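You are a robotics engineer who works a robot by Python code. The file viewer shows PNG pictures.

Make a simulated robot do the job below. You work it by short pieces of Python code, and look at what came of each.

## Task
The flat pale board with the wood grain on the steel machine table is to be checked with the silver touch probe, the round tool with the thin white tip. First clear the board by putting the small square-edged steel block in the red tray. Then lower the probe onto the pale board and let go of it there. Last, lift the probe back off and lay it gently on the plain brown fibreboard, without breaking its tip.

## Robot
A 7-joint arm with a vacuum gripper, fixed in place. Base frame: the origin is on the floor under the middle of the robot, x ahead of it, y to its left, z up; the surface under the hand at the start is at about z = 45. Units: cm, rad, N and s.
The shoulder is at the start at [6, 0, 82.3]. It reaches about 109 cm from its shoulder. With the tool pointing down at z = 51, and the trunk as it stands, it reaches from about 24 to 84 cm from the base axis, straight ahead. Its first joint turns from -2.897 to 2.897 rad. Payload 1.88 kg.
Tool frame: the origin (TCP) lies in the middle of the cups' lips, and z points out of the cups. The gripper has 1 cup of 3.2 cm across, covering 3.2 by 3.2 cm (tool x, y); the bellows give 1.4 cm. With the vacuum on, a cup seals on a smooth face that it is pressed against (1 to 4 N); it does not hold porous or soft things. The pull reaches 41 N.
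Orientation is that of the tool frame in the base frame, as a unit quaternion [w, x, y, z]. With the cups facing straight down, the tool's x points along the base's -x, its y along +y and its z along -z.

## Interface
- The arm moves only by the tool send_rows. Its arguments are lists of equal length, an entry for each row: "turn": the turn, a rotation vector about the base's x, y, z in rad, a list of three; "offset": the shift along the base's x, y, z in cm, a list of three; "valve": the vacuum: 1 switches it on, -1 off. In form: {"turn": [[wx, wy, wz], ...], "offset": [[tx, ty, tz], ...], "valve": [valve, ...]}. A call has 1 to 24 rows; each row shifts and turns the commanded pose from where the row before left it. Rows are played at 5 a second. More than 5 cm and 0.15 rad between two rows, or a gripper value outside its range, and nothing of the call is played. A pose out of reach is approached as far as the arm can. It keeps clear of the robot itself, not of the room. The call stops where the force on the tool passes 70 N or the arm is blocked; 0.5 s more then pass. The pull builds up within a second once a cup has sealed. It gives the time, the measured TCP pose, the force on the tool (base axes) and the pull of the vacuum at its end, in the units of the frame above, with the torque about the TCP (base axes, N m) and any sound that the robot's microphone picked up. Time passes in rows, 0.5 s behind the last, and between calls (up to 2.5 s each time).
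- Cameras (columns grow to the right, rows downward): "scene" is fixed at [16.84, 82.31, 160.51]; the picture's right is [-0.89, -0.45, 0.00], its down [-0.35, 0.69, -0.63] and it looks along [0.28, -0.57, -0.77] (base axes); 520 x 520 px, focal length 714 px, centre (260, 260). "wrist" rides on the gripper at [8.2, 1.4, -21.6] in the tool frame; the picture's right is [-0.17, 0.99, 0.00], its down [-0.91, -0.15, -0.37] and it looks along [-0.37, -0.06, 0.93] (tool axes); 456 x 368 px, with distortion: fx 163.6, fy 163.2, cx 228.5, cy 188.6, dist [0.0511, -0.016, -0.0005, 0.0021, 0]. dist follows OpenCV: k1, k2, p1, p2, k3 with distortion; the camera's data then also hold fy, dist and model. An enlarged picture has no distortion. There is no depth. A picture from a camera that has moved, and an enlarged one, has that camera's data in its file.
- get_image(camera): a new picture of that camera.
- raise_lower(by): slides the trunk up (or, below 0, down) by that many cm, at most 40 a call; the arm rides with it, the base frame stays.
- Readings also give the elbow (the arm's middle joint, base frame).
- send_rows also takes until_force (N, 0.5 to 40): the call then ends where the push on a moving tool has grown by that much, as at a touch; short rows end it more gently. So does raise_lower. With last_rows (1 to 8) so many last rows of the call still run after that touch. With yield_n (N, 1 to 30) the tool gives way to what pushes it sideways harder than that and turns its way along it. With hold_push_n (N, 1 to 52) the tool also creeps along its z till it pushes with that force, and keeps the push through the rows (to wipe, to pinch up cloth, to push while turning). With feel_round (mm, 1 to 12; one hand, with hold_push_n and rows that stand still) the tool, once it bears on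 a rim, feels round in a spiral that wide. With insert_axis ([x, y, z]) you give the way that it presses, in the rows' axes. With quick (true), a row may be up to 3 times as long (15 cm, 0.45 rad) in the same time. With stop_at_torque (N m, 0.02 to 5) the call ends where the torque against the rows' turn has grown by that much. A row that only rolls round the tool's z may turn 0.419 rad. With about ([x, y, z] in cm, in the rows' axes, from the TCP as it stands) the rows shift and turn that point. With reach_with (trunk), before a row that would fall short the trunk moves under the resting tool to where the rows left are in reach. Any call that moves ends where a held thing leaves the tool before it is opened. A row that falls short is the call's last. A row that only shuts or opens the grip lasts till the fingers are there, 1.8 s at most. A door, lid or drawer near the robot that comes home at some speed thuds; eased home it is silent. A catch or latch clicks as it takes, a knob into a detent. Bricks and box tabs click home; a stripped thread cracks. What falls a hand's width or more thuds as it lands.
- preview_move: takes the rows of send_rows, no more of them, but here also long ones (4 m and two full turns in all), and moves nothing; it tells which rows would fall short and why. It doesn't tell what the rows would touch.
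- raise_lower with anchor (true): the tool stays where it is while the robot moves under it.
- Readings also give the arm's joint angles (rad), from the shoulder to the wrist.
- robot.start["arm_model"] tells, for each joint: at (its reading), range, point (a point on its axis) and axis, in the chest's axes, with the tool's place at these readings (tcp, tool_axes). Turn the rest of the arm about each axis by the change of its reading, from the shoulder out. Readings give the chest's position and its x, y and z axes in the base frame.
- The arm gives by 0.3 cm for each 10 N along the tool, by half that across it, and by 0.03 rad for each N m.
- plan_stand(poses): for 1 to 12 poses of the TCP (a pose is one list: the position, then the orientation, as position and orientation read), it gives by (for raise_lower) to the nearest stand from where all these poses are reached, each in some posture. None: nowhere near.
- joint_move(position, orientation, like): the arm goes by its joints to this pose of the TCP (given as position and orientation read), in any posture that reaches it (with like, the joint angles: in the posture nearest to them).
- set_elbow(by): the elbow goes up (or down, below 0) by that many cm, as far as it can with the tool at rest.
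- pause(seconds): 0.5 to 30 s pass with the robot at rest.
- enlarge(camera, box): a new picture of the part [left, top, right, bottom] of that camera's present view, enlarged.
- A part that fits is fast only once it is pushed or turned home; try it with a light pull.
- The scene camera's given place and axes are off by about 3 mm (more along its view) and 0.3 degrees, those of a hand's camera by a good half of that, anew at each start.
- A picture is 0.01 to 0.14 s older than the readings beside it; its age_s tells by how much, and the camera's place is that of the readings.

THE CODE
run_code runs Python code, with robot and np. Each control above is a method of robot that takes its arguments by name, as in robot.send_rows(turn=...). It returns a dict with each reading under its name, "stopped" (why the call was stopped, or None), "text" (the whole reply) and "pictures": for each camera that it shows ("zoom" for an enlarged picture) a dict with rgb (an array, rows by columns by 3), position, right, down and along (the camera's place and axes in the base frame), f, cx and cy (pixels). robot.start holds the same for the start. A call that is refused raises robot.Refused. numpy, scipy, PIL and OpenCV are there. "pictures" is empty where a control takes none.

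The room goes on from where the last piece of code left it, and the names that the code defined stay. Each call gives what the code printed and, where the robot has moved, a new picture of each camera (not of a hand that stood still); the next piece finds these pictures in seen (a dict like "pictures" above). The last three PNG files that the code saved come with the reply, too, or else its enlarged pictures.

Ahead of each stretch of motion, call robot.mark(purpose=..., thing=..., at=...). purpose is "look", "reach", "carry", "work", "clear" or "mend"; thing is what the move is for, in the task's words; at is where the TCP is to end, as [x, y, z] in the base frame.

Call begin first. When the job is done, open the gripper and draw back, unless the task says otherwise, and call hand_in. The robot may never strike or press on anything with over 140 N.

Request:
begin()

```text
The code runs in /workdir/runs/start0.
time: 0.0
position: [56.49, 0.28, 68.86]
orientation: [0.001, 0.0, 1.0, 0.0]
wrist_force: [0.0, 0.3, -0.7]
moment: [0.01, -0.01, 0.01]
pull: 0.1
joint angles: [-0.005, 0.145, 0.382, 1.62, -0.319, 1.166, -0.314]
elbow: [22.04, 0.17, 117.13]
trunk travel left (down, up): [-26.6, 32.4]
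chest position: [0.12, -0.1, 82.15]
chest axes: [[1.0, -0.0004, -0.0005], [0.0004, 1.0, -0.0004], [0.0005, 0.0004, 1.0]]
at 0 s; pictures: scene, wrist
```

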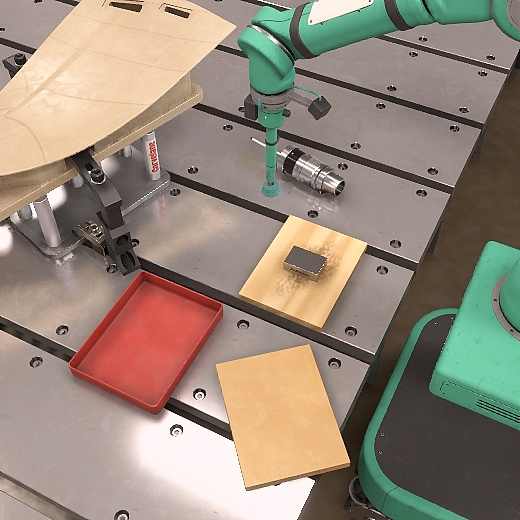

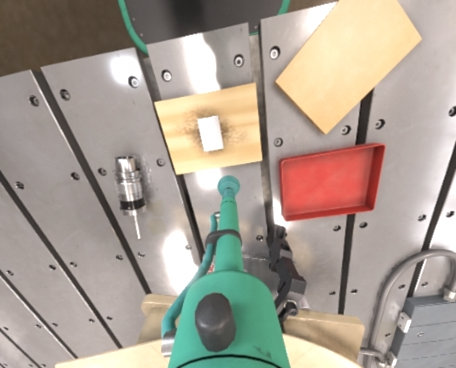

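```python
from PIL import Image
import json
print(robot.start.keys())
print(robot.start['arm_model'])
for k,v in robot.start['pictures'].items():
    print(k,{a:b for a,b in v.items() if a!='rgb'})
Z={}
def zoom(cam,box,name):
    r=robot.enlarge(camera=cam,box=box)
    p=r['pictures']['zoom']; Z[name]=p
    Image.fromarray(p['rgb']).save(name+'.png')
    print(name,p['rgb'].shape,{a:b for a,b in p.items() if a!='rgb'})
    return p
zoom('scene',[245,115,355,225],'s_probe')
zoom('wrist',[85,145,185,245],'w_probe')
zoom('scene',[230,200,380,350],'s_board')
```

```text
dict_keys(['stopped', 'text', 'time', 'position', 'orientation', 'wrist_force', 'moment', 'pull', 'joint angles', 'elbow', 'trunk travel left (down, up)', 'chest position', 'chest axes', 'pictures', 'arm_model'])
{'at': [-0.00436, 0.14504, 0.38188, 1.62036, -0.31887, 1.16658, -0.31381], 'range': [[-2.86234, 2.86234], [-1.46608, 2.05949], [-0.45379, 1.65806], [0.03491, 2.56563], [-2.86234, 2.86234], [-2.86234, 2.86234], [-3.00197, 3.00197]], 'point': [[5.97, -0.02, -17.24], [5.96, -0.03, 0.06], [8.81, -0.02, 19.68], [22.19, 0.03, 34.84], [34.61, 0.09, 31.48], [56.42, 0.19, 17.32], [56.42, 0.19, 10.32]], 'axis': [[0.0005, 0.0004, -1.0], [-0.0045, 1.0, 0.0004], [-0.0045, 1.0, 0.0004], [-0.0045, 1.0, 0.0004], [0.8386, 0.0039, -0.5447], [0.2679, 0.8237, -0.4998], [0.0005, 0.0003, -1.0]], 'slides': [False, False, False, False, False, False, False], 'tcp': [56.43, 0.2, -13.28], 'tool_axes': [[-1.0, 0.0004, -0.0005], [0.0004, 1.0, 0.0003], [0.0005, 0.0003, -1.0]]}
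scene {'position': array([ 16.84,  82.31, 160.51]), 'right': array([-0.8939, -0.4482,  0.    ]), 'down': array([-0.3465,  0.6911, -0.6343]), 'along': array([ 0.2843, -0.567 , -0.7731]), 'f': 714.3, 'cx': 260.0, 'cy': 260.0, 'age_s': 0.087}
wrist {'position': array([48.29,  1.69, 90.36]), 'right': array([ 1.670e-01,  9.859e-01, -7.000e-04]), 'down': array([ 0.9144, -0.1547,  0.374 ]), 'along': array([ 0.3686, -0.063 , -0.9275]), 'f': 163.6, 'cx': 228.5, 'cy': 188.6, 'fy': 163.2, 'dist': array([ 0.0511, -0.016 , -0.0005,  0.0021,  0.    ]), 'model': 'radial', 'age_s': 0.103}
s_probe (520, 520, 3) {'position': array([ 16.84,  82.31, 160.51]), 'right': array([-0.8939, -0.4482,  0.    ]), 'down': array([-0.3465,  0.6911, -0.6343]), 'along': array([ 0.2843, -0.567 , -0.7731]), 'f': 3376.9, 'cx': 70.9, 'cy': 685.5, 'age_s': 0.087}
w_probe (373, 456, 3) {'position': array([48.29,  1.69, 90.36]), 'right': array([ 1.670e-01,  9.859e-01, -7.000e-04]), 'down': array([ 0.9144, -0.1547,  0.374 ]), 'along': array([ 0.3686, -0.063 , -0.9275]), 'f': 612.2, 'cx': 571.1, 'cy': 162.3, 'age_s': 0.103}
s_board (520, 520, 3) {'position': array([ 16.84,  82.31, 160.51]), 'right': array([-0.8939, -0.4482,  0.    ]), 'down': array([-0.3465,  0.6911, -0.6343]), 'along': array([ 0.2843, -0.567 , -0.7731]), 'f': 2476.4, 'cx': 104.0, 'cy': 208.0, 'age_s': 0.087}
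at 0 s; pictures: s_probe.png, w_probe.png, s_board.png
```

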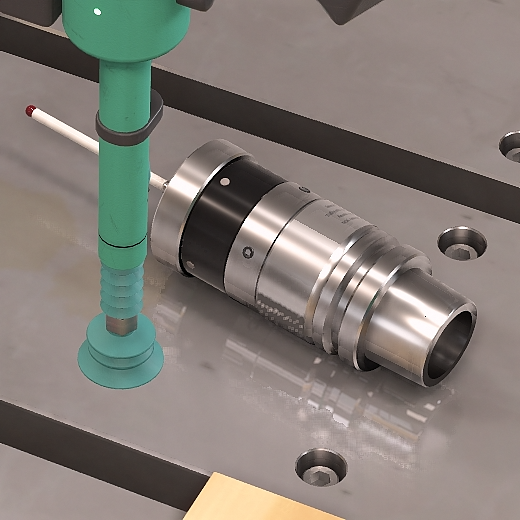

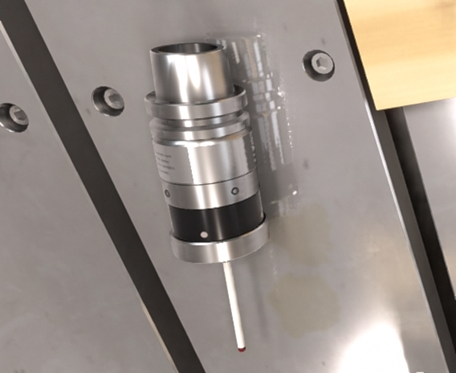

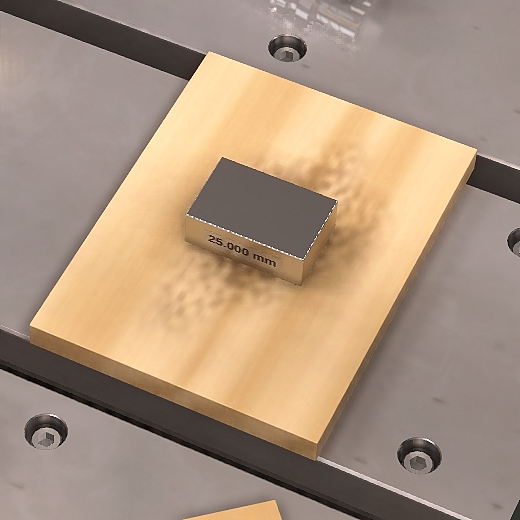

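```python
zoom('wrist',[145,70,275,185],'w_board')
zoom('wrist',[265,0,435,140],'w_mdf')
zoom('wrist',[265,125,395,235],'w_tray')
```

```text
w_board (373, 456, 3) {'position': array([48.29,  1.69, 90.36]), 'right': array([ 1.670e-01,  9.859e-01, -7.000e-04]), 'down': array([ 0.9144, -0.1547,  0.374 ]), 'along': array([ 0.3686, -0.063 , -0.9275]), 'f': 541.1, 'cx': 288.3, 'cy': 384.2, 'age_s': 0.103}
w_mdf (373, 456, 3) {'position': array([48.29,  1.69, 90.36]), 'right': array([ 1.670e-01,  9.859e-01, -7.000e-04]), 'down': array([ 0.9144, -0.1547,  0.374 ]), 'along': array([ 0.3686, -0.063 , -0.9275]), 'f': 442.5, 'cx': -90.1, 'cy': 498.0, 'age_s': 0.103}
w_tray (373, 456, 3) {'position': array([48.29,  1.69, 90.36]), 'right': array([ 1.670e-01,  9.859e-01, -7.000e-04]), 'down': array([ 0.9144, -0.1547,  0.374 ]), 'along': array([ 0.3686, -0.063 , -0.9275]), 'f': 557.9, 'cx': -106.3, 'cy': 214.8, 'age_s': 0.103}
at 0 s; pictures: w_board.png, w_mdf.png, w_tray.png
```

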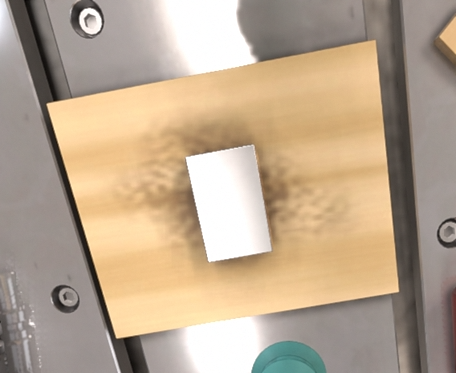

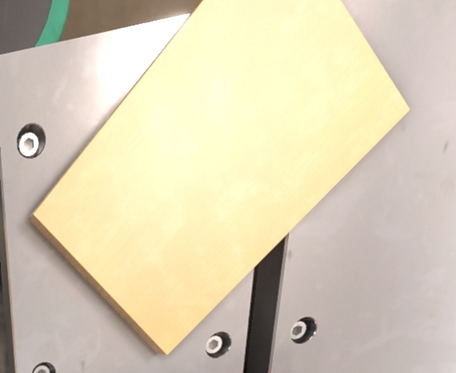

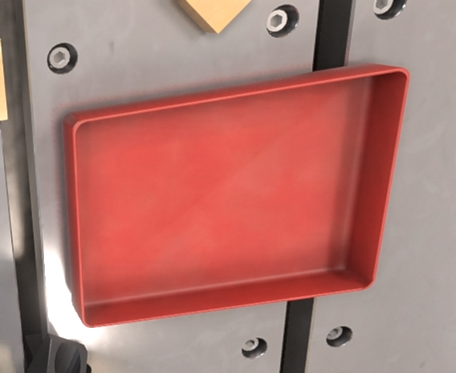

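```python
zoom('scene',[200,335,365,500],'s_mdf')
zoom('scene',[60,260,230,430],'s_tray')
zoom('wrist',[180,108,240,158],'w_block')
```

```text
s_mdf (520, 520, 3) {'position': array([ 16.84,  82.31, 160.51]), 'right': array([-0.8939, -0.4482,  0.    ]), 'down': array([-0.3465,  0.6911, -0.6343]), 'along': array([ 0.2843, -0.567 , -0.7731]), 'f': 2251.3, 'cx': 189.1, 'cy': -236.4, 'age_s': 0.087}
s_tray (520, 520, 3) {'position': array([ 16.84,  82.31, 160.51]), 'right': array([-0.8939, -0.4482,  0.    ]), 'down': array([-0.3465,  0.6911, -0.6343]), 'along': array([ 0.2843, -0.567 , -0.7731]), 'f': 2185.1, 'cx': 611.8, 'cy': 0.0, 'age_s': 0.087}
w_block (373, 456, 3) {'position': array([48.29,  1.69, 90.36]), 'right': array([ 1.670e-01,  9.859e-01, -7.000e-04]), 'down': array([ 0.9144, -0.1547,  0.374 ]), 'along': array([ 0.3686, -0.063 , -0.9275]), 'f': 1234.7, 'cx': 366.9, 'cy': 602.4, 'age_s': 0.103}
at 0 s; pictures: s_mdf.png, s_tray.png, w_block.png
```

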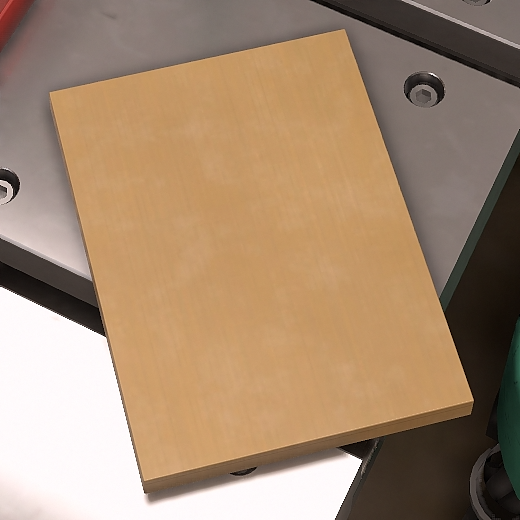

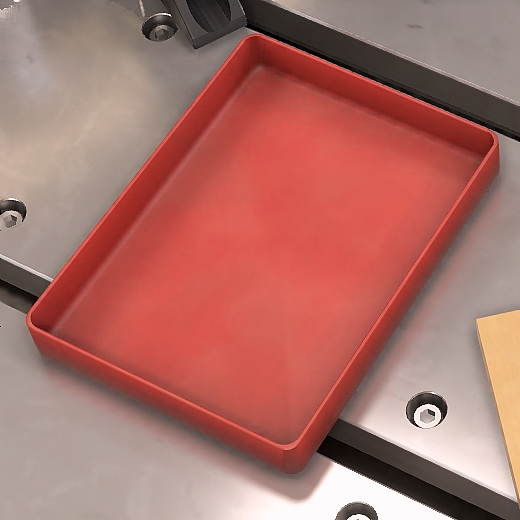

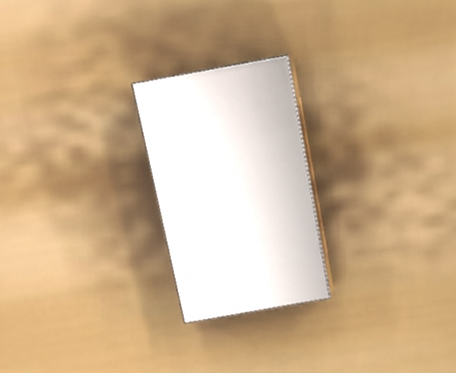

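```python
np.set_printoptions(precision=2,suppress=True)
def ray(n,u,v):
    p=Z[n] if isinstance(n,str) else n
    d=p['along']+p['right']*(u-p['cx'])/p['f']+p['down']*(v-p['cy'])/p['f']
    return np.array(p['position'],float),d/np.linalg.norm(d)
def tri(*obs):
    A=np.zeros((3,3));b=np.zeros(3);R=[ray(*o) for o in obs]
    for o,d in R:
        M=np.eye(3)-np.outer(d,d);A+=M;b+=M@o
    x=np.linalg.solve(A,b)
    e=[np.linalg.norm(np.cross(x-o,d)) for o,d in R]
    return x,np.array(e)
def onz(n,u,v,z):
    o,d=ray(n,u,v);return o+d*(z-o[2])/d[2]
def proj(n,X):
    p=Z[n] if isinstance(n,str) else n
    d=np.asarray(X)-p['position'];z=d@p['along']
    return np.stack([p['cx']+p['f']*(d@p['right'])/z,p['cy']+p['f']*(d@p['down'])/z],-1)
C={
'blk1':[('s_board',222,157),('w_block',184,323)],
'blk2':[('s_board',338,200),('w_block',132,83)],
'blk3':[('s_board',303,260),('w_block',289,56)],
'blk4':[('s_board',185,215),('w_block',330,298)],
'brd1':[('s_board',209,52),('w_board',117,338)],
'brd2':[('s_board',477,149),('w_board',47,103)],
'brd3':[('s_board',318,444),('w_board',376,40)],
'brd4':[('s_board',29,326),('w_board',399,292)],
'mdf1':[('s_mdf',50,92),('w_mdf',167,354)],
'mdf2':[('s_mdf',345,29),('w_mdf',33,214)],
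'mdf4':[('s_mdf',144,481),('w_mdf',410,109)],
'tip':[('s_probe',31,110),('w_probe',241.5,348.5)],
'bolt1':[('s_probe',321,467),('w_probe',318,65)],
'bolt2':[('s_probe',463,243),('w_probe',108,101)],
'bolt3':[('s_board',419,455),('w_board',87,19)],
'bolt4':[('s_mdf',424,89),('w_mdf',31,141)],
'bolt5':[('s_tray',427,410),('w_mdf',219,344)],
'tray1':[('s_tray',250,36),('w_tray',87,325)],
'tray2':[('s_tray',496,134),('w_tray',76,123)],
'tray3':[('s_tray',292,448),('w_tray',407,70)],
'tray4':[('s_tray',28,322),('w_tray',370,286)],
'led':[('s_probe',225,181.5),('w_probe',204.5,235)],
'scr1':[('s_probe',247.5,253),('w_probe',235,190.5)],
'scr2':[('s_probe',304,189),('w_probe',167,194)],
}
P={}
for k,v in C.items():
    x,e=tri(*v);P[k]=x;print(k,x,e)
```

```text
blk1 [53.44 -5.39 49.8 ] [0.36 0.36]
blk2 [46.12 -5.48 49.55] [0.42 0.42]
blk3 [46.17 -0.6  49.48] [0.41 0.41]
blk4 [53.5  -0.56 49.66] [0.31 0.31]
brd1 [ 58.46 -14.44  47.79] [0.38 0.38]
brd2 [ 40.87 -15.09  46.65] [0.45 0.45]
brd3 [40.95  8.83 46.76] [0.41 0.41]
brd4 [58.76  8.84 47.12] [0.29 0.29]
mdf1 [55.   24.79 46.94] [0.24 0.24]
mdf2 [41.53 13.15 46.75] [0.37 0.37]
mdf4 [39.48 42.92 46.61] [0.25 0.25]
tip [ 74.59 -28.57  51.98] [0.02 0.02]
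bolt1 [ 54.9  -18.62  45.77] [0.39 0.39]
bolt2 [ 55.12 -36.48  44.52] [0.51 0.51]
bolt3 [ 35.48 -11.55  26.72] [5.46 5.46]
bolt4 [36.   13.8  44.91] [0.36 0.36]
bolt5 [55.21 30.66 45.14] [0.22 0.22]
tray1 [77.66 13.72 48.93] [0.07 0.07]
tray2 [59.56 13.55 49.05] [0.11 0.11]
tray3 [59.71 37.7  48.53] [0.2 0.2]
tray4 [77.94 37.66 48.59] [0.12 0.12]
led [ 62.99 -24.99  55.21] [0.3 0.3]
scr1 [ 61.29 -23.89  52.3 ] [0.34 0.34]
scr2 [ 60.24 -27.55  53.68] [0.41 0.41]
at 0 s; pictures: none, as the robot has not moved
```

```python
for k in ['blk1','blk2','blk3','blk4']:
    print(k,onz(*C[k][0],49.3),onz(*C[k][1],49.3))
for k in ['brd1','brd2','brd3','brd4','mdf1','mdf2','mdf4']:
    print(k,onz(*C[k][0],46.8),onz(*C[k][1],46.8))
from PIL import ImageDraw
from scipy.spatial.transform import Rotation as Rot
zoom('scene',[250,170,290,210],'s_cup')
zoom('wrist',[205,165,255,205],'w_cup')
tcp=np.array(robot.start['position'])
th=np.linspace(0,2*np.pi,40)
circ=tcp+np.c_[1.6*np.cos(th),1.6*np.sin(th),0*th]
for n in ['s_cup','w_cup']:
    im=Image.fromarray(Z[n]['rgb']);d=ImageDraw.Draw(im)
    d.line([tuple(q) for q in proj(n,circ)],fill='red');im.save(n+'.png')
    print(proj(n,tcp))
zoom('scene',[272,135,352,215],'s_probe2')
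```

```text
blk1 [53.25 -5.86 49.3 ] [53.85 -5.37 49.3 ]
blk2 [45.82 -5.9  49.3 ] [46.48 -5.33 49.3 ]
blk3 [45.86 -0.91 49.3 ] [46.54 -0.44 49.3 ]
blk4 [53.31 -0.89 49.3 ] [53.85 -0.5  49.3 ]
brd1 [ 58.44 -15.33  46.8 ] [ 59.08 -14.74  46.8 ]
brd2 [ 40.53 -15.35  46.8 ] [ 41.26 -14.71  46.8 ]
brd3 [40.58  8.66 46.8 ] [41.34  8.99 46.8 ]
brd4 [58.58  8.63 46.8 ] [59.14  8.94 46.8 ]
mdf1 [54.8  24.71 46.8 ] [55.26 24.94 46.8 ]
mdf2 [41.19 13.03 46.8 ] [41.88 13.27 46.8 ]
mdf4 [39.2  42.92 46.8 ] [39.75 42.83 46.8 ]
s_cup (520, 520, 3) {'position': array([ 16.84,  82.31, 160.51]), 'right': array([-0.89, -0.45,  0.  ]), 'down': array([-0.35,  0.69, -0.63]), 'along': array([ 0.28, -0.57, -0.77]), 'f': 9286.5, 'cx': 130.0, 'cy': 1170.0, 'age_s': 0.087}
w_cup (373, 456, 3) {'position': array([48.29,  1.69, 90.36]), 'right': array([ 0.17,  0.99, -0.  ]), 'down': array([ 0.91, -0.15,  0.37]), 'along': array([ 0.37, -0.06, -0.93]), 'f': 1493.9, 'cx': 214.7, 'cy': 219.1, 'age_s': 0.103}
[225.49 282.34]
[214.33 198.05]
s_probe2 (520, 520, 3) {'position': array([ 16.84,  82.31, 160.51]), 'right': array([-0.89, -0.45,  0.  ]), 'down': array([-0.35,  0.69, -0.63]), 'along': array([ 0.28, -0.57, -0.77]), 'f': 4643.2, 'cx': -78.0, 'cy': 812.5, 'age_s': 0.087}
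at 0 s; pictures: s_cup.png, w_cup.png, s_probe2.png
```

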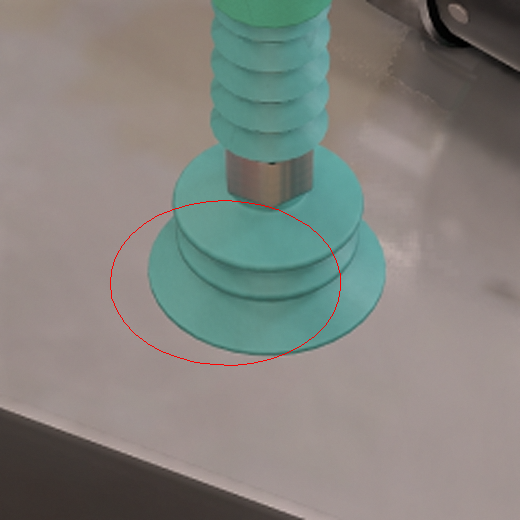

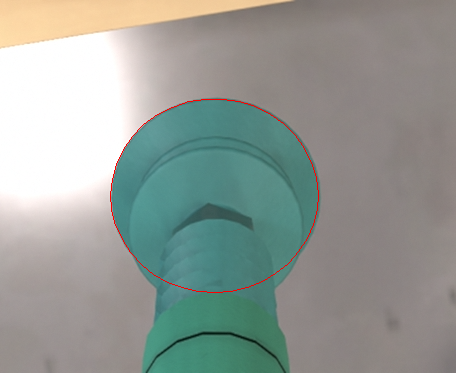

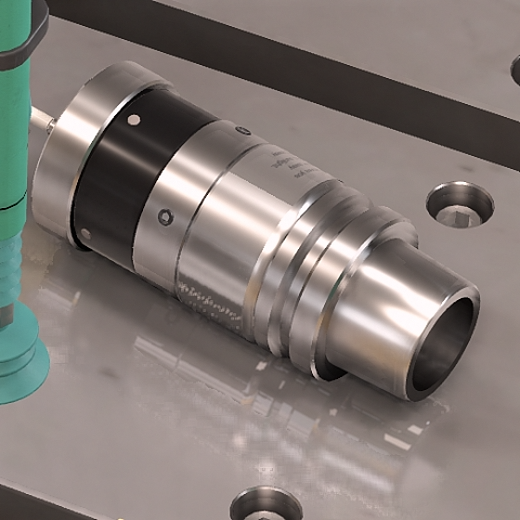

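```python
from scipy.optimize import least_squares
np.set_printoptions(precision=3,suppress=True)
C.pop('bolt3',None)
def corr(p,q):
    # q: 3 shift (camera axes), 3 rot (camera axes)
    M=np.c_[p['right'],p['down'],p['along']]
    M2=M@Rot.from_rotvec(q[3:]).as_matrix()
    o=dict(p);o['position']=np.array(p['position'])+M@q[:3];o['right'],o['down'],o['along']=M2.T
    return o
known=[(tcp,('s_cup',266.5,270.5)),(tcp,('w_cup',216,197.5))]
Q={'s':np.zeros(6),'w':np.zeros(6)}
def bundle():
    keys=list(C)
    def res(x):
        q={'s':x[:6],'w':x[6:12]};r=[]
        r+=list(x[:3]/np.array([.3,.3,.5]))+list(x[3:6]/0.005)+list(x[6:9]/np.array([.17,.17,.3]))+list(x[9:12]/0.003)
        cams={n:corr(Z[n],q[n[0]]) for n in set([o[0] for k in keys for o in C[k]]+[o[0] for _,o in known])}
        for i,k in enumerate(keys):
            X=x[12+3*i:15+3*i]
            s=3 if k.startswith('tray') else 1.2
            for n,u,v in C[k]:
                r+=list((proj(cams[n],X)-[u,v])/s)
        for X,(n,u,v) in known:
            r+=list((proj(cams[n],X)-[u,v])/(5 if n[0]=='s' else 2))
        ix={k:14+3*i for i,k in enumerate(keys)}
        for grp in ['blk','brd','mdf','bolt','tray']:
            zs=np.array([x[ix[k]] for k in keys if k.startswith(grp)])
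            r+=list((zs-zs.mean())/0.03)
        return np.array(r)
    x0=np.r_[np.zeros(12),np.concatenate([tri(*C[k])[0] for k in keys])]
    s=least_squares(res,x0,loss='soft_l1')
    Q['s']=s.x[:6];Q['w']=s.x[6:12]
    print(s.cost,Q)
    for i,k in enumerate(keys):
        P[k]=s.x[12+3*i:15+3*i];print(k,P[k],[np.round(proj(cam(n),P[k])-[u,v],1) for n,u,v in C[k]])
def cam(n): return corr(Z[n],Q[n[0]])
bundle()
```

```text
3.7019956713629507 {'s': array([-0.01 ,  0.066,  0.129, -0.001, -0.004, -0.   ]), 'w': array([-0.021,  0.027, -0.295,  0.001, -0.   ,  0.001])}
blk1 [53.773 -5.439 49.229] [array([ 0.1, -0.2]), array([0.1, 0. ])]
blk2 [46.341 -5.406 49.234] [array([-0.2,  0.8]), array([-0.3,  0.1])]
blk3 [46.399 -0.47  49.231] [array([-0.6,  0.1]), array([-0.2, -0.2])]
blk4 [53.792 -0.515 49.226] [array([ 0.8, -0.5]), array([0.4, 0.2])]
brd1 [ 59.022 -14.897  46.69 ] [array([-0.1, -0.2]), array([ 0. , -0.3])]
brd2 [ 41.081 -14.887  46.693] [array([0.1, 0.5]), array([-0.2,  0.4])]
brd3 [41.121  9.034 46.691] [array([-0.6, -0. ]), array([-0.4, -0.6])]
brd4 [59.102  9.007 46.69 ] [array([-0.1, -0.3]), array([ 0.1, -0.4])]
mdf1 [55.245 25.095 46.721] [array([0. , 0.3]), array([-0.3,  0.2])]
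mdf2 [41.695 13.387 46.716] [array([-0.2, -0.2]), array([ 0.1, -0.3])]
mdf4 [39.607 43.222 46.717] [array([ 0.2, -0. ]), array([0.2, 0.2])]
tip [ 77.021 -31.575  48.445] [array([0., 0.]), array([-0.,  0.])]
bolt1 [ 55.33 -18.94  44.97] [array([ 0.4, -0.1]), array([0.5, 0.4])]
bolt2 [ 55.261 -35.889  44.971] [array([-0.1, -0. ]), array([-0.1, -0.1])]
bolt4 [36.16  14.043 44.969] [array([ 0. , -0.2]), array([ 0.3, -0.1])]
bolt5 [55.435 30.994 44.973] [array([0.1, 0.3]), array([-0.3,  0.3])]
tray1 [78.252 13.939 48.469] [array([0.5, 0.1]), array([0.4, 0.8])]
tray2 [59.989 13.754 48.471] [array([1., 2.]), array([-0.6,  2.4])]
tray3 [59.925 38.066 48.47 ] [array([-0. , -0.1]), array([ 0.1, -0.1])]
tray4 [78.284 38.055 48.469] [array([ 0.1, -0.4]), array([ 0.5, -0.1])]
led [ 64.897 -28.226  51.339] [array([-0.3, -0.2]), array([-0.1, -0.5])]
scr1 [ 62.507 -25.808  49.74 ] [array([0.1, 0.1]), array([0.1, 0.2])]
scr2 [ 61.588 -30.108  50.671] [array([-0.2, -0. ]), array([-0.1, -0.2])]
at 0 s; pictures: none, as the robot has not moved
```

```python
zoom('scene',[0,0,290,290],'s_fix')
zoom('wrist',[40,210,400,368],'w_fix')
zoom('wrist',[98,150,168,220],'w_probe2')
```

```text
s_fix (520, 520, 3) {'position': array([ 16.84,  82.31, 160.51]), 'right': array([-0.894, -0.448,  0.   ]), 'down': array([-0.346,  0.691, -0.634]), 'along': array([ 0.284, -0.567, -0.773]), 'f': 1280.9, 'cx': 466.2, 'cy': 466.2, 'age_s': 0.087}
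w_fix (373, 456, 3) {'position': array([48.29,  1.69, 90.36]), 'right': array([ 0.167,  0.986, -0.001]), 'down': array([ 0.914, -0.155,  0.374]), 'along': array([ 0.369, -0.063, -0.927]), 'f': 213.5, 'cx': 241.2, 'cy': 121.7, 'age_s': 0.103}
w_probe2 (373, 456, 3) {'position': array([48.29,  1.69, 90.36]), 'right': array([ 0.167,  0.986, -0.001]), 'down': array([ 0.914, -0.155,  0.374]), 'along': array([ 0.369, -0.063, -0.927]), 'f': 875.0, 'cx': 730.4, 'cy': 204.9, 'age_s': 0.103}
at 0 s; pictures: s_fix.png, w_fix.png, w_probe2.png
```

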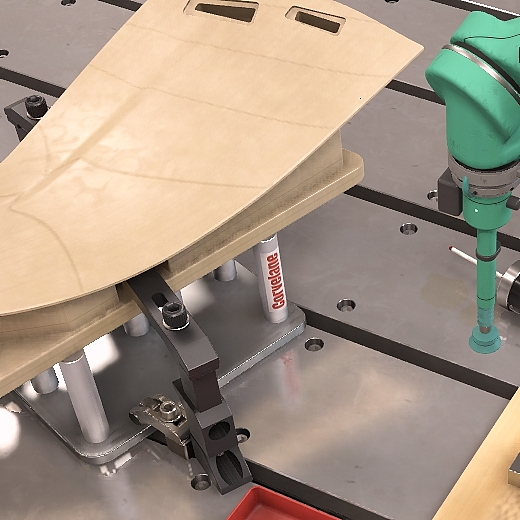

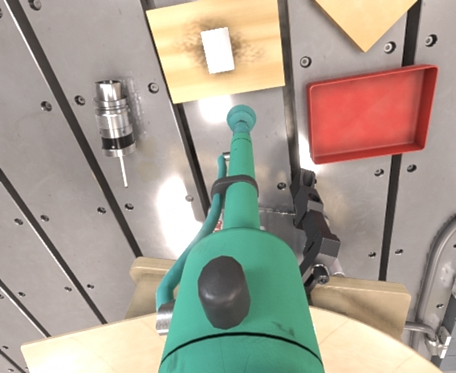

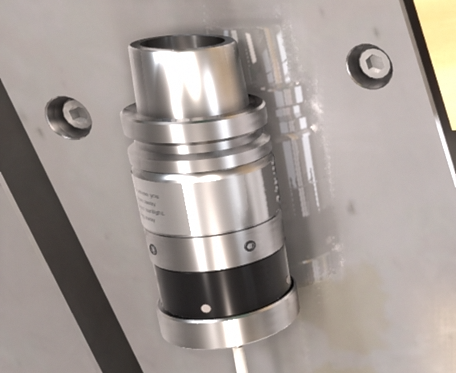

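```python
print(tri((cam('s_fix'),424,46),(cam('w_fix'),22,345)))
print(tri((cam('s_fix'),362,160),(cam('w_fix'),133,268)))
print(tri((cam('s_fix'),175,311),(cam('w_fix'),324,279)))
print(tri((cam('s_fix'),218,358),(cam('w_fix'),323,236)))
qd=[0,0,1,0]
print(robot.plan_stand(poses=[[50.1,-3,49]+qd,[69.1,26,47.5]+qd,[60,-28,51]+qd,[41,28,53]+qd])['text'])
```

```text
(array([ 82.006, -34.796,  74.948]), array([0.133, 0.133]))
(array([ 86.663, -26.707,  62.379]), array([0.157, 0.157]))
(array([88.342,  9.088, 66.986]), array([0.021, 0.021]))
(array([82.739, 10.285, 63.506]), array([0.12, 0.12]))
by: 0.0
at 0 s; pictures: scene, wrist
```

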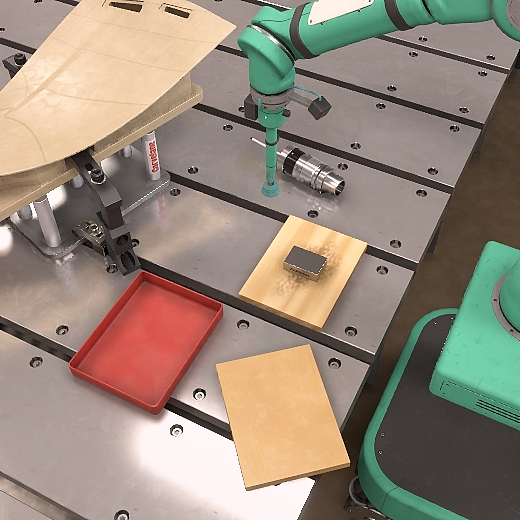

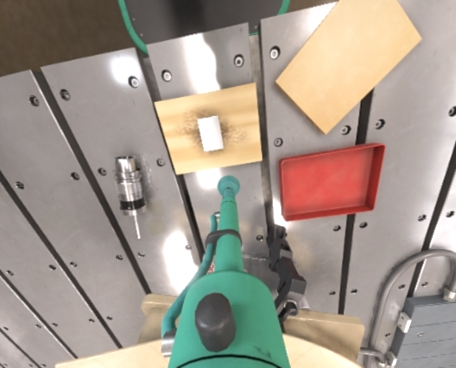

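```python
last=robot.start
def show(r):
    print({k:r.get(k) for k in ['stopped','time','position','orientation','wrist_force','moment','pull']})
    extra=[l for l in r['text'].split('\n') if not any(l.startswith(k) for k in ['time','position','orientation','wrist_force','moment','pull','chest','elbow','trunk'])]
    print(extra)
def rows(off,valve,turn=None,**kw):
    global last
    off=np.atleast_2d(np.array(off,float))
    turn=np.zeros_like(off) if turn is None else np.atleast_2d(np.array(turn,float))
    v=[valve]*len(off) if np.isscalar(valve) else list(valve)
    last=robot.send_rows(turn=turn.tolist(),offset=off.tolist(),valve=v,**kw);show(last);return last
def pos(): return np.array(last['position'],float)
def rot():
    w,x,y,z=last['orientation'];return Rot.from_quat([x,y,z,w])
from math import comb
def path(ctrl,n,rv=(0,0,0),rspan=(0,1)):
    # Bezier curve through control points, eased along its length
    ctrl=np.array(ctrl,float);m=len(ctrl)-1;t=np.linspace(0,1,600)[:,None]
    B=sum(comb(m,i)*t**i*(1-t)**(m-i)*ctrl[i] for i in range(m+1))
    s=np.r_[0,np.cumsum(np.linalg.norm(np.diff(B,axis=0),axis=1))]
    u=(1-np.cos(np.pi*np.linspace(0,1,n+1)))/2
    pts=np.c_[[np.interp(u*s[-1],s,B[:,j]) for j in range(3)]].T
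    a=np.clip((np.linspace(0,1,n+1)-rspan[0])/(rspan[1]-rspan[0]),0,1);a=(1-np.cos(np.pi*a))/2
    return np.diff(pts,axis=0),np.diff(a)[:,None]*np.array(rv,float),pts
blk=np.mean([P['blk%d'%i] for i in (1,2,3,4)],0);print(blk)
robot.mark(purpose='reach',thing='small square-edged steel block',at=[float(blk[0]),float(blk[1]),48.8])
o,t,pts=path([pos(),[blk[0],blk[1],60],[blk[0],blk[1],50.4]],9)
rows(o,-1,t)
d=blk-pos()
rows([[d[0],d[1],-0.4]]+[[0,0,-0.3]]*7,1,until_force=2.5)
```

```text
[50.076 -2.958 49.23 ]
{'stopped': None, 'time': 2.6, 'position': [50.04, -3.09, 50.04], 'orientation': [0.0, 0.0, 1.0, 0.0], 'wrist_force': [-0.9, -0.2, -0.2], 'moment': [0.02, 0.0, -0.02], 'pull': 0.1}
['joint angles: [0.07, 0.199, 0.648, 1.763, -0.159, 0.616, -0.227]', "joints allow a turn about the tool's z of: [3.142, -2.793]"]
{'stopped': "stopped in row 3: the force on the tool changed by as much as was asked; the commanded pose now lies on the row's line, as far along as the tool got", 'time': 3.9, 'position': [49.98, -2.9, 49.59], 'orientation': [0.0, 0.001, 1.0, 0.0], 'wrist_force': [-0.5, 0.1, -1.2], 'moment': [-0.03, 0.01, -0.03], 'pull': 40.6}
['joint angles: [0.066, 0.209, 0.656, 1.758, -0.155, 0.602, -0.218]', "joints allow a turn about the tool's z of: [3.142, -2.793]", "stopped in row 3: the force on the tool changed by as much as was asked; the commanded pose now lies on the row's line, as far along as the tool got"]
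at 4 s; pictures: scene, wrist
```

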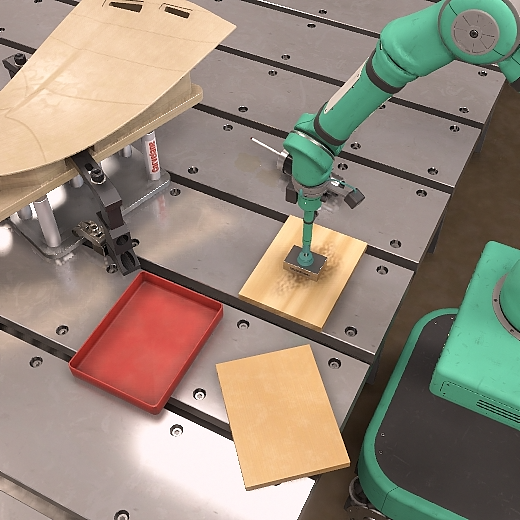

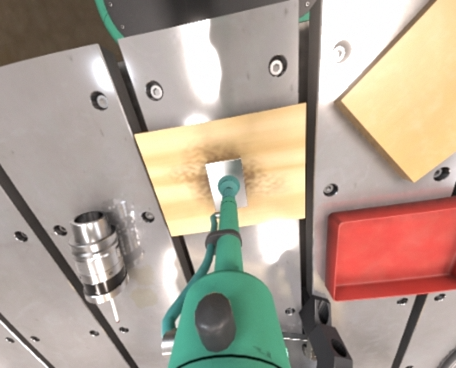

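```python
zoom('scene',[265,220,345,300],'s_grip')
zoom('wrist',[45,200,165,330],'w_probe3')
zoom('wrist',[125,90,315,245],'w_board2')
```

```text
s_grip (520, 520, 3) {'position': array([ 16.84,  82.31, 160.51]), 'right': array([-0.894, -0.448,  0.   ]), 'down': array([-0.346,  0.691, -0.634]), 'along': array([ 0.284, -0.567, -0.773]), 'f': 4643.2, 'cx': -32.5, 'cy': 260.0, 'age_s': 0.083}
w_probe3 (373, 456, 3) {'position': array([41.76, -1.36, 71.15]), 'right': array([ 0.165,  0.986, -0.001]), 'down': array([ 0.915, -0.153,  0.373]), 'along': array([ 0.368, -0.062, -0.928]), 'f': 481.6, 'cx': 581.1, 'cy': -33.0, 'age_s': 0.099}
w_board2 (373, 456, 3) {'position': array([41.76, -1.36, 71.15]), 'right': array([ 0.165,  0.986, -0.001]), 'down': array([ 0.915, -0.153,  0.373]), 'along': array([ 0.368, -0.062, -0.928]), 'f': 397.3, 'cx': 248.5, 'cy': 235.8, 'age_s': 0.099}
at 4 s; pictures: s_grip.png, w_probe3.png, w_board2.png
```

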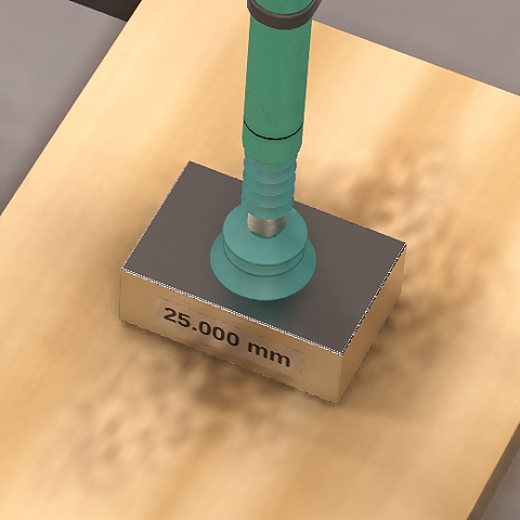

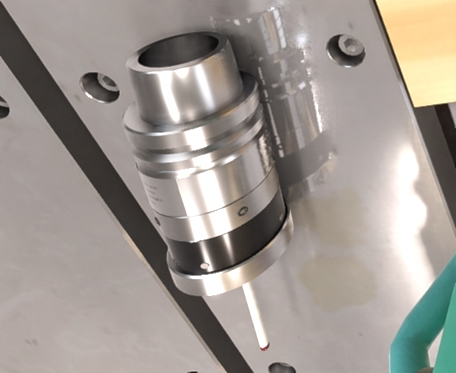

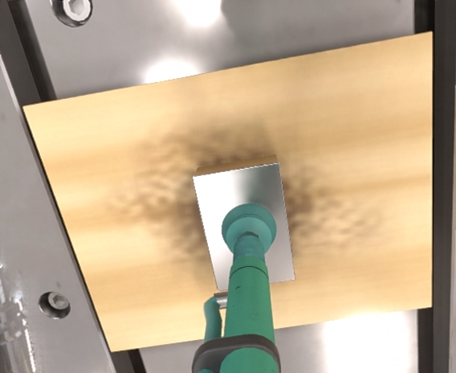

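```python
tr=np.array([69.0,26.0])
robot.mark(purpose='carry',thing='small square-edged steel block to the red tray',at=[69.0,26.0,48.1])
p=pos()
o,t,pts=path([p,[p[0],p[1],62],[*tr,62],[*tr,50.0]],20)
print(np.linalg.norm(o,axis=1).max())
r=rows(o,1,t)
if r['stopped'] is None and r['pull']>30:
    rows([[0,0,-0.3]]*10,1,until_force=4)
zoom('scene',[90,280,210,400],'s_set')
```

```text
3.355207644826805
{'stopped': None, 'time': 8.1, 'position': [69.19, 26.07, 50.18], 'orientation': [0.0, 0.0, 1.0, -0.001], 'wrist_force': [-0.4, 0.9, -7.5], 'moment': [0.08, 0.01, -0.03], 'pull': 40.0}
['joint angles: [-0.391, 0.843, 0.332, 1.004, -0.307, 1.131, 0.084]', "joints allow a turn about the tool's z of: [2.967, -2.967]"]
{'stopped': "stopped in row 9: the force on the tool changed by as much as was asked; the commanded pose now lies on the row's line, as far along as the tool got", 'time': 10.5, 'position': [69.0, 26.12, 47.97], 'orientation': [0.0, 0.0, 1.0, -0.001], 'wrist_force': [-0.5, 0.5, -7.1], 'moment': [0.0, -0.01, -0.01], 'pull': 41.0}
['joint angles: [-0.391, 0.873, 0.344, 0.991, -0.297, 1.096, 0.096]', "joints allow a turn about the tool's z of: [2.967, -2.967]", "stopped in row 9: the force on the tool changed by as much as was asked; the commanded pose now lies on the row's line, as far along as the tool got"]
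s_set (520, 520, 3) {'position': array([ 16.84,  82.31, 160.51]), 'right': array([-0.894, -0.448,  0.   ]), 'down': array([-0.346,  0.691, -0.634]), 'along': array([ 0.284, -0.567, -0.773]), 'f': 3095.5, 'cx': 736.7, 'cy': -86.7, 'age_s': 0.1}
at 10 s; pictures: scene, wrist, s_set.png
```

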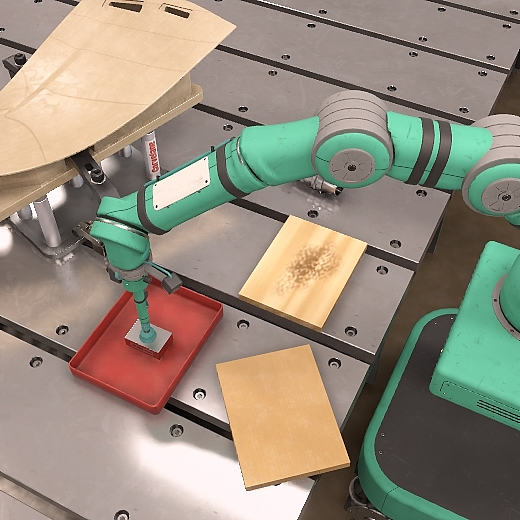

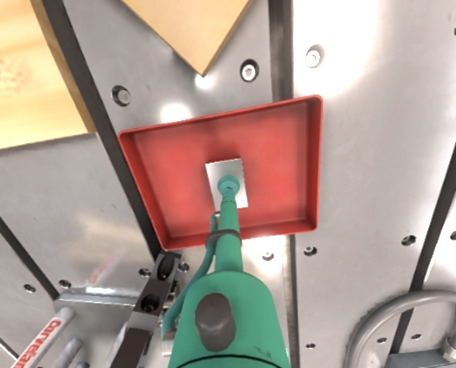

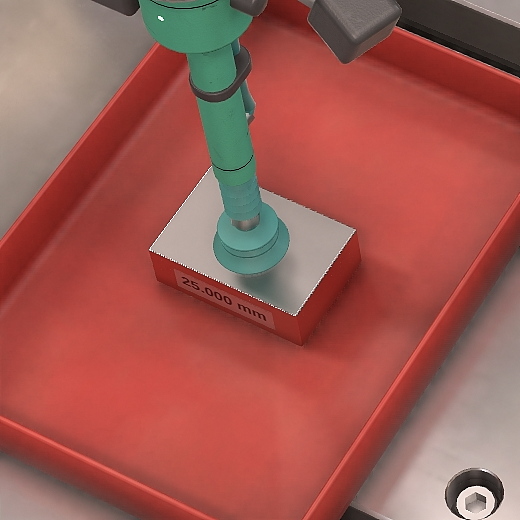

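```python
rows([[0,0,-0.15],[0,0,-0.15],[0,0,0],[0,0,0]],1)
C['tip'].append(('w_probe3',265,346.5))
C['led'].append(('w_probe3',205,265.5))
C['scr1'].append(('w_probe3',242.5,211))
C['scr2'].append(('w_probe3',157.5,221))
C['bolt1'].append(('w_probe3',346,50))
C['bolt2'].append(('w_probe3',100,87.5))
C['brd1'].append(('w_board2',111,352))
C['brd2'].append(('w_board2',23,105))
C['brd3'].append(('w_board2',433,31))
C['brd4'].append(('w_board2',431,307))
bundle()
```

```text
{'stopped': None, 'time': 11.3, 'position': [69.04, 26.1, 47.95], 'orientation': [0.001, 0.0, 1.0, 0.0], 'wrist_force': [-1.3, 0.3, -0.8], 'moment': [0.05, 0.03, 0.0], 'pull': 40.9}
['mean force: [-0.49, -1.0, -2.09]', 'joint angles: [-0.391, 0.874, 0.344, 0.99, -0.297, 1.096, 0.096]', "joints allow a turn about the tool's z of: [2.793, -2.967]"]
6.174540031350285 {'s': array([-0.014, -0.001,  0.033, -0.001, -0.005,  0.001]), 'w': array([-0.037,  0.027, -0.303,  0.001,  0.   ,  0.002])}
blk1 [53.77  -5.415 49.211] [array([ 0.2, -0.2]), array([0.1, 0. ])]
blk2 [46.334 -5.372 49.215] [array([-0.3,  0.8]), array([-0.3,  0.1])]
blk3 [46.399 -0.434 49.213] [array([-0.7,  0.1]), array([-0.2, -0.2])]
blk4 [53.796 -0.489 49.208] [array([ 0.8, -0.5]), array([0.4, 0.2])]
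brd1 [ 59.016 -14.873  46.719] [array([-0.2, -0.7]), array([-0.1, -0. ]), array([ 0.4, -0.7])]
brd2 [ 41.033 -14.81   46.721] [array([0.5, 0.5]), array([-0.2, -0.2]), array([0.2, 0.9])]
brd3 [41.101  9.11  46.72 ] [array([-0.4,  0.1]), array([ 0. , -1.3]), array([-0.3,  0.5])]
brd4 [59.115  9.042 46.716] [array([-0.1, -0.5]), array([ 0.3, -0.4]), array([ 0. , -0.1])]
mdf1 [55.276 25.139 46.732] [array([0. , 0.3]), array([-0.3,  0.2])]
mdf2 [41.705 13.442 46.726] [array([-0.2, -0.4]), array([ 0.2, -0.4])]
mdf4 [39.645 43.296 46.729] [array([0.1, 0. ]), array([0. , 0.1])]
tip [ 76.941 -31.448  48.533] [array([-0. ,  0.2]), array([0.6, 0.3]), array([-0.9, -0.1])]
bolt1 [ 55.295 -18.888  44.96 ] [array([0.6, 0.2]), array([0.7, 0.2]), array([-0.3,  0.7])]
bolt2 [ 55.232 -35.826  44.961] [array([-0.4,  0.1]), array([0.1, 0.1]), array([-0.5, -0.3])]
bolt4 [36.168 14.103 44.959] [array([-0. , -0.2]), array([ 0.2, -0.1])]
bolt5 [55.477 31.041 44.965] [array([0. , 0.4]), array([-0.4,  0.3])]
tray1 [78.282 13.951 48.483] [array([0.6, 0. ]), array([0.5, 0.8])]
tray2 [60.007 13.784 48.485] [array([1. , 1.9]), array([-0.5,  2.3])]
tray3 [59.975 38.112 48.484] [array([-0.1, -0.1]), array([ 0. , -0.2])]
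tray4 [78.351 38.081 48.483] [array([-0. , -0.4]), array([ 0.4, -0.2])]
led [ 64.895 -28.245  51.27 ] [array([-0.4,  0.1]), array([ 0. , -0.4]), array([-0.3, -0. ])]
scr1 [ 62.417 -25.649  49.9  ] [array([ 0.4, -0.4]), array([0.4, 0.2]), array([ 0.2, -0.2])]
scr2 [ 61.534 -30.011  50.725] [array([-0.2, -0. ]), array([ 0.1, -0.1]), array([-0.3, -0.1])]
at 11 s; pictures: scene, wrist
```

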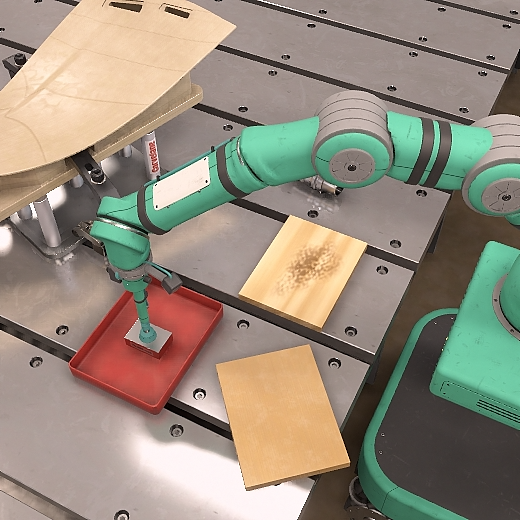

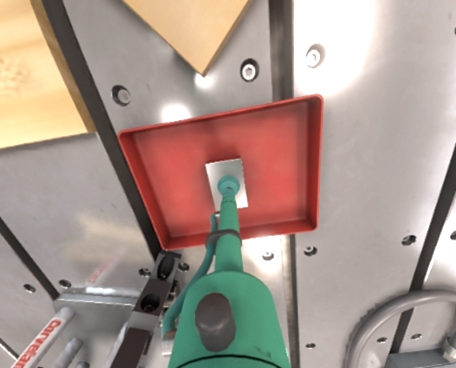

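```python
rear,e=tri((cam('s_probe2'),443,344),(cam('w_probe3'),177,50),(cam('w_probe2'),182,44));print(rear,e)
ax=P['tip']-rear;L=np.linalg.norm(ax);ax/=L;print(ax,L,np.degrees(np.arctan2(ax[1],ax[0])))
for k in ['led','scr1','scr2']:
    d=P[k]-rear;print(k,d@ax,np.linalg.norm(np.cross(d,ax)))
def ring(rear,ax,s,r,n=60):
    u=np.cross([0,0,1],ax);u/=np.linalg.norm(u);v=np.cross(ax,u);th=np.linspace(0,2*np.pi,n)[:,None]
    return rear+s*ax+r*(np.cos(th)*u+np.sin(th)*v)
def oncyl(n,u,v,r):
    o,d=ray(cam(n),u,v);o2=o-rear
    op=o2-(o2@ax)*ax;dp=d-(d@ax)*ax
    a=dp@dp;b=2*op@dp;c=op@op-r*r;t=(-b-np.sqrt(b*b-4*a*c))/2/a
    return (o2+t*d)@ax
for v in [121,139,147,161,175,182,236,271,319,348]: print(v,oncyl('w_probe2',200,v,3.2))
def overlay(n,rear,ax,rings,sc=2):
    im=Image.fromarray(Z[n]['rgb']);im=im.resize((im.width*sc,im.height*sc),Image.LANCZOS);d=ImageDraw.Draw(im)
    for s,r in rings: d.line([tuple(q*sc) for q in proj(cam(n),ring(rear,ax,s,r))],fill='red')
    d.line([tuple(q*sc) for q in proj(cam(n),[rear,rear+L*ax])],fill='blue')
    im.save(n+'_o.png')
RG=[(0,2.5),(3.5,3.45),(6.7,3.25),(9.9,3.25),(11.9,3.25),(14.7,3.45),(16.4,3.45)]
for n in ['s_probe2','w_probe2','w_probe3']: overlay(n,rear,ax,RG)
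```

```text
[ 52.207 -26.386  47.749] [0.059 0.079 0.038]
[ 0.979 -0.2    0.031] 25.25891648217654 -11.564553643802318
led 12.906420898269383 3.2042248089914347
scr1 9.917528164259393 3.32704261929235
scr2 9.951849969181595 3.153391467222042
121 3.1825418738409814
139 4.05421577588059
147 4.445190098310385
161 5.134857576426545
175 5.831701118480667
182 6.1828992907724665
236 8.958906578009133
271 10.827687389295543
319 13.49415621084128
348 15.172417088469667
at 11 s; pictures: s_probe2_o.png, w_probe2_o.png, w_probe3_o.png
```

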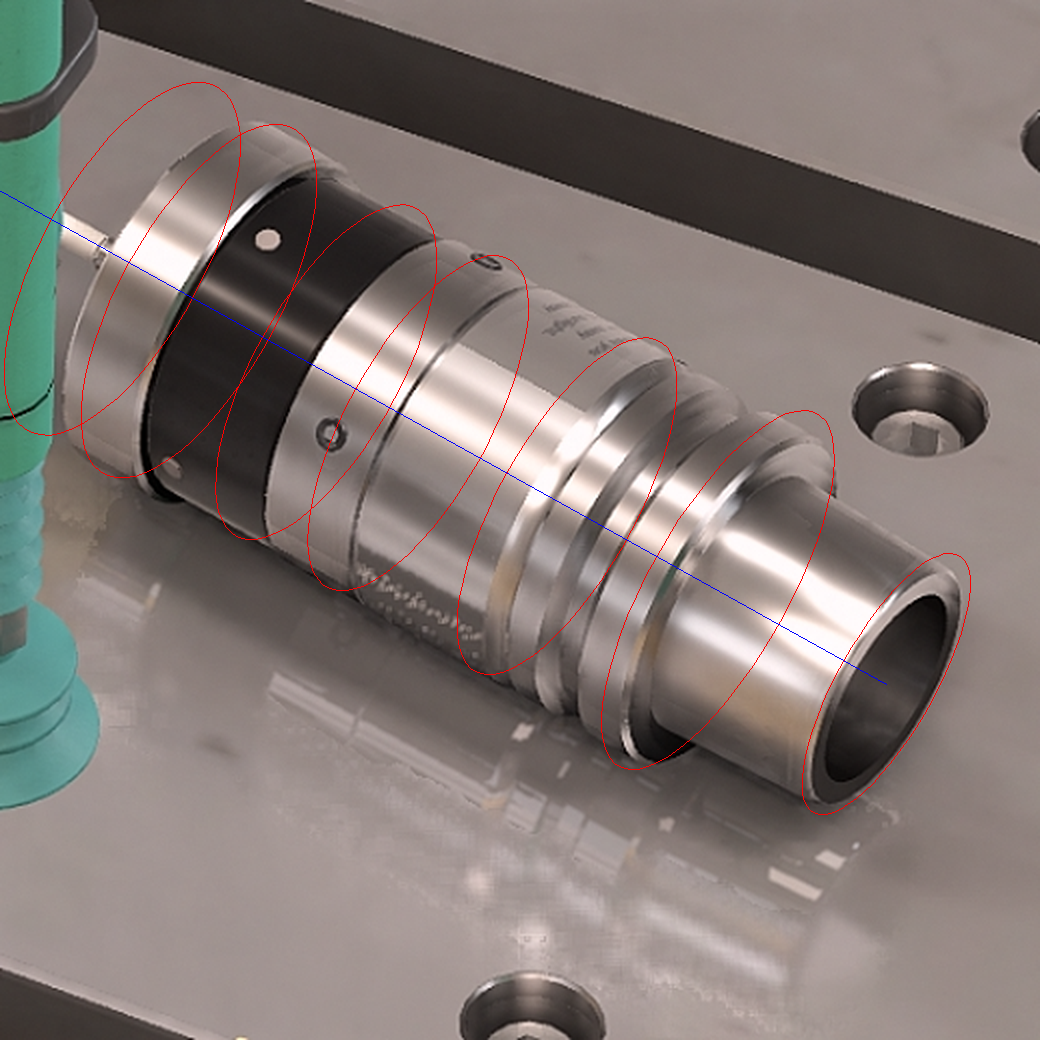

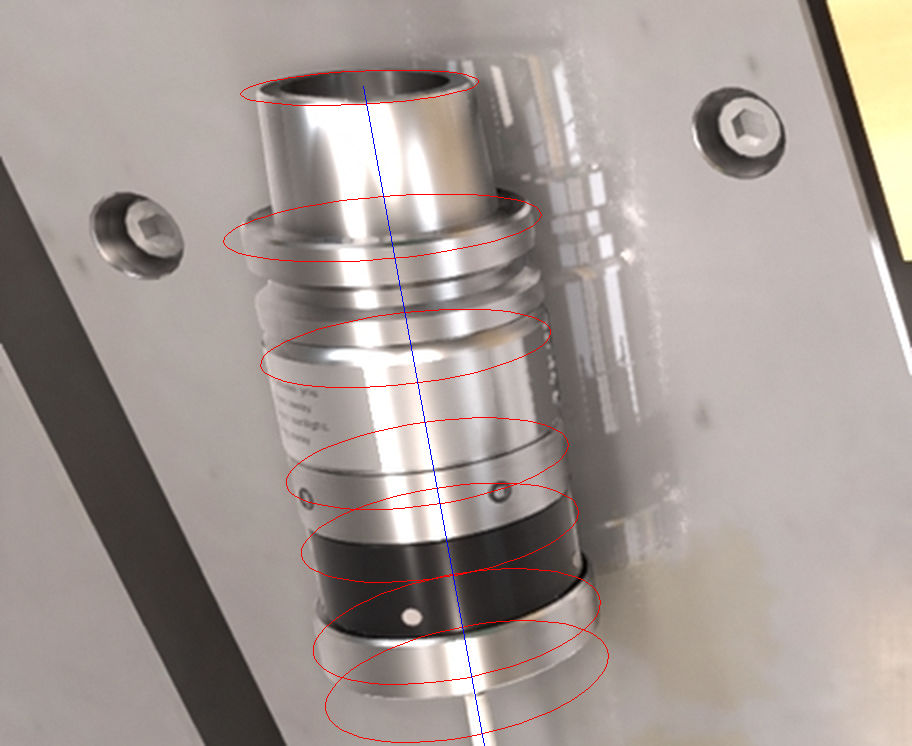

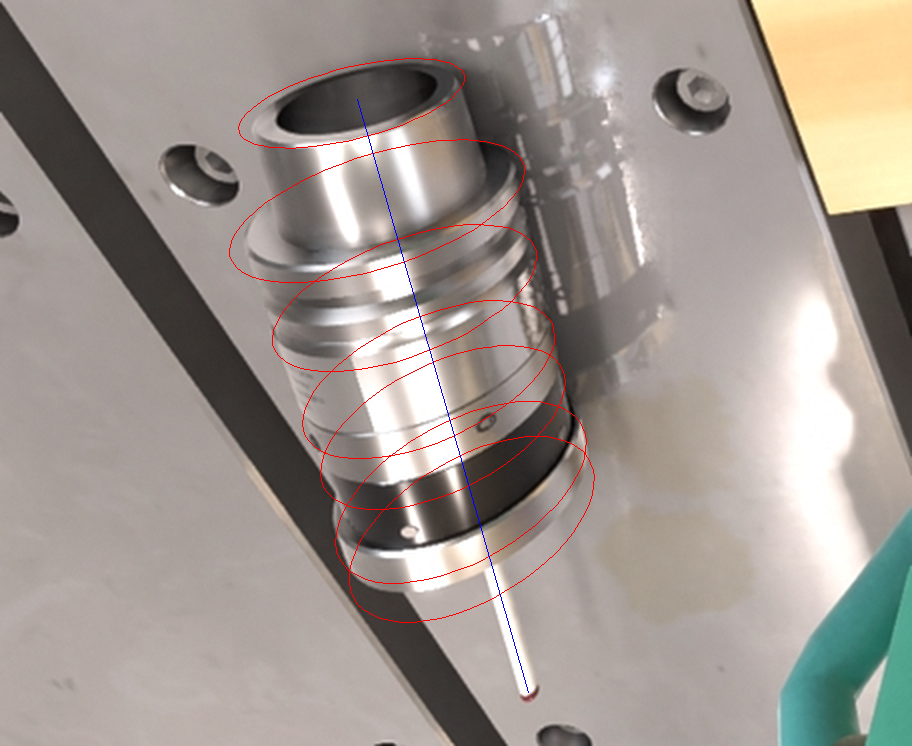

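```python
g=rear+8.5*ax+np.array([0,0.08,3.3]);print(g)
robot.mark(purpose='clear',thing='small square-edged steel block',at=[69.0,26.1,48.0])
r=rows([[0,0,0]],-1)
if r['pull']<2:
    robot.mark(purpose='reach',thing='silver touch probe',at=[float(v) for v in g])
    p=pos()
    o,t,pts=path([p,[p[0],p[1],62],[g[0],g[1],66],[g[0]-0.1,g[1],54.0]],23,rv=0.025*np.array([-0.2,-0.98,0]))
    print(np.linalg.norm(o,axis=1).max(),pts[:8])
    rows(o,-1,t)
    zoom('wrist',[150,90,310,290],'w_pre')
    zoom('scene',[245,115,355,225],'s_pre')
```

```text
[ 60.53  -28.01   51.313]
{'stopped': None, 'time': 12.7, 'position': [69.05, 26.08, 47.86], 'orientation': [0.0, 0.001, 1.0, -0.001], 'wrist_force': [0.4, -0.1, 0.7], 'moment': [0.02, 0.03, -0.01], 'pull': 0.1}
['mean force: [-0.17, -0.43, 0.97]', 'joint angles: [-0.391, 0.869, 0.347, 0.995, -0.295, 1.089, 0.099]', "joints allow a turn about the tool's z of: [2.793, -2.967]"]
4.257853320690816 [[69.05  26.08  47.86 ]
 [69.049 26.072 48.15 ]
 [69.031 25.958 49.008]
 [68.957 25.492 50.35 ]
 [68.788 24.416 51.972]
 [68.508 22.641 53.639]
 [68.127 20.227 55.208]
 [67.662 17.279 56.62 ]]
{'stopped': None, 'time': 18.2, 'position': [60.47, -28.12, 53.83], 'orientation': [0.009, -0.001, 1.0, -0.001], 'wrist_force': [-0.5, -0.1, 0.2], 'moment': [0.03, 0.0, -0.01], 'pull': 0.1}
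['joint angles: [0.48, 0.562, 0.428, 1.299, -0.25, 0.974, -0.745]', "joints allow a turn about the tool's z of: [3.665, -2.269]"]
w_pre (373, 456, 3) {'position': array([ 51.87, -26.48,  75.21]), 'right': array([0.165, 0.986, 0.   ]), 'down': array([ 0.907, -0.151,  0.393]), 'along': array([ 0.388, -0.065, -0.919]), 'f': 309.1, 'cx': 225.6, 'cy': 183.4, 'age_s': 0.104}
s_pre (520, 520, 3) {'position': array([ 16.84,  82.31, 160.51]), 'right': array([-0.894, -0.448,  0.   ]), 'down': array([-0.346,  0.691, -0.634]), 'along': array([ 0.284, -0.567, -0.773]), 'f': 3376.9, 'cx': 70.9, 'cy': 685.5, 'age_s': 0.088}
at 18 s; pictures: scene, wrist, w_pre.png, s_pre.png
```

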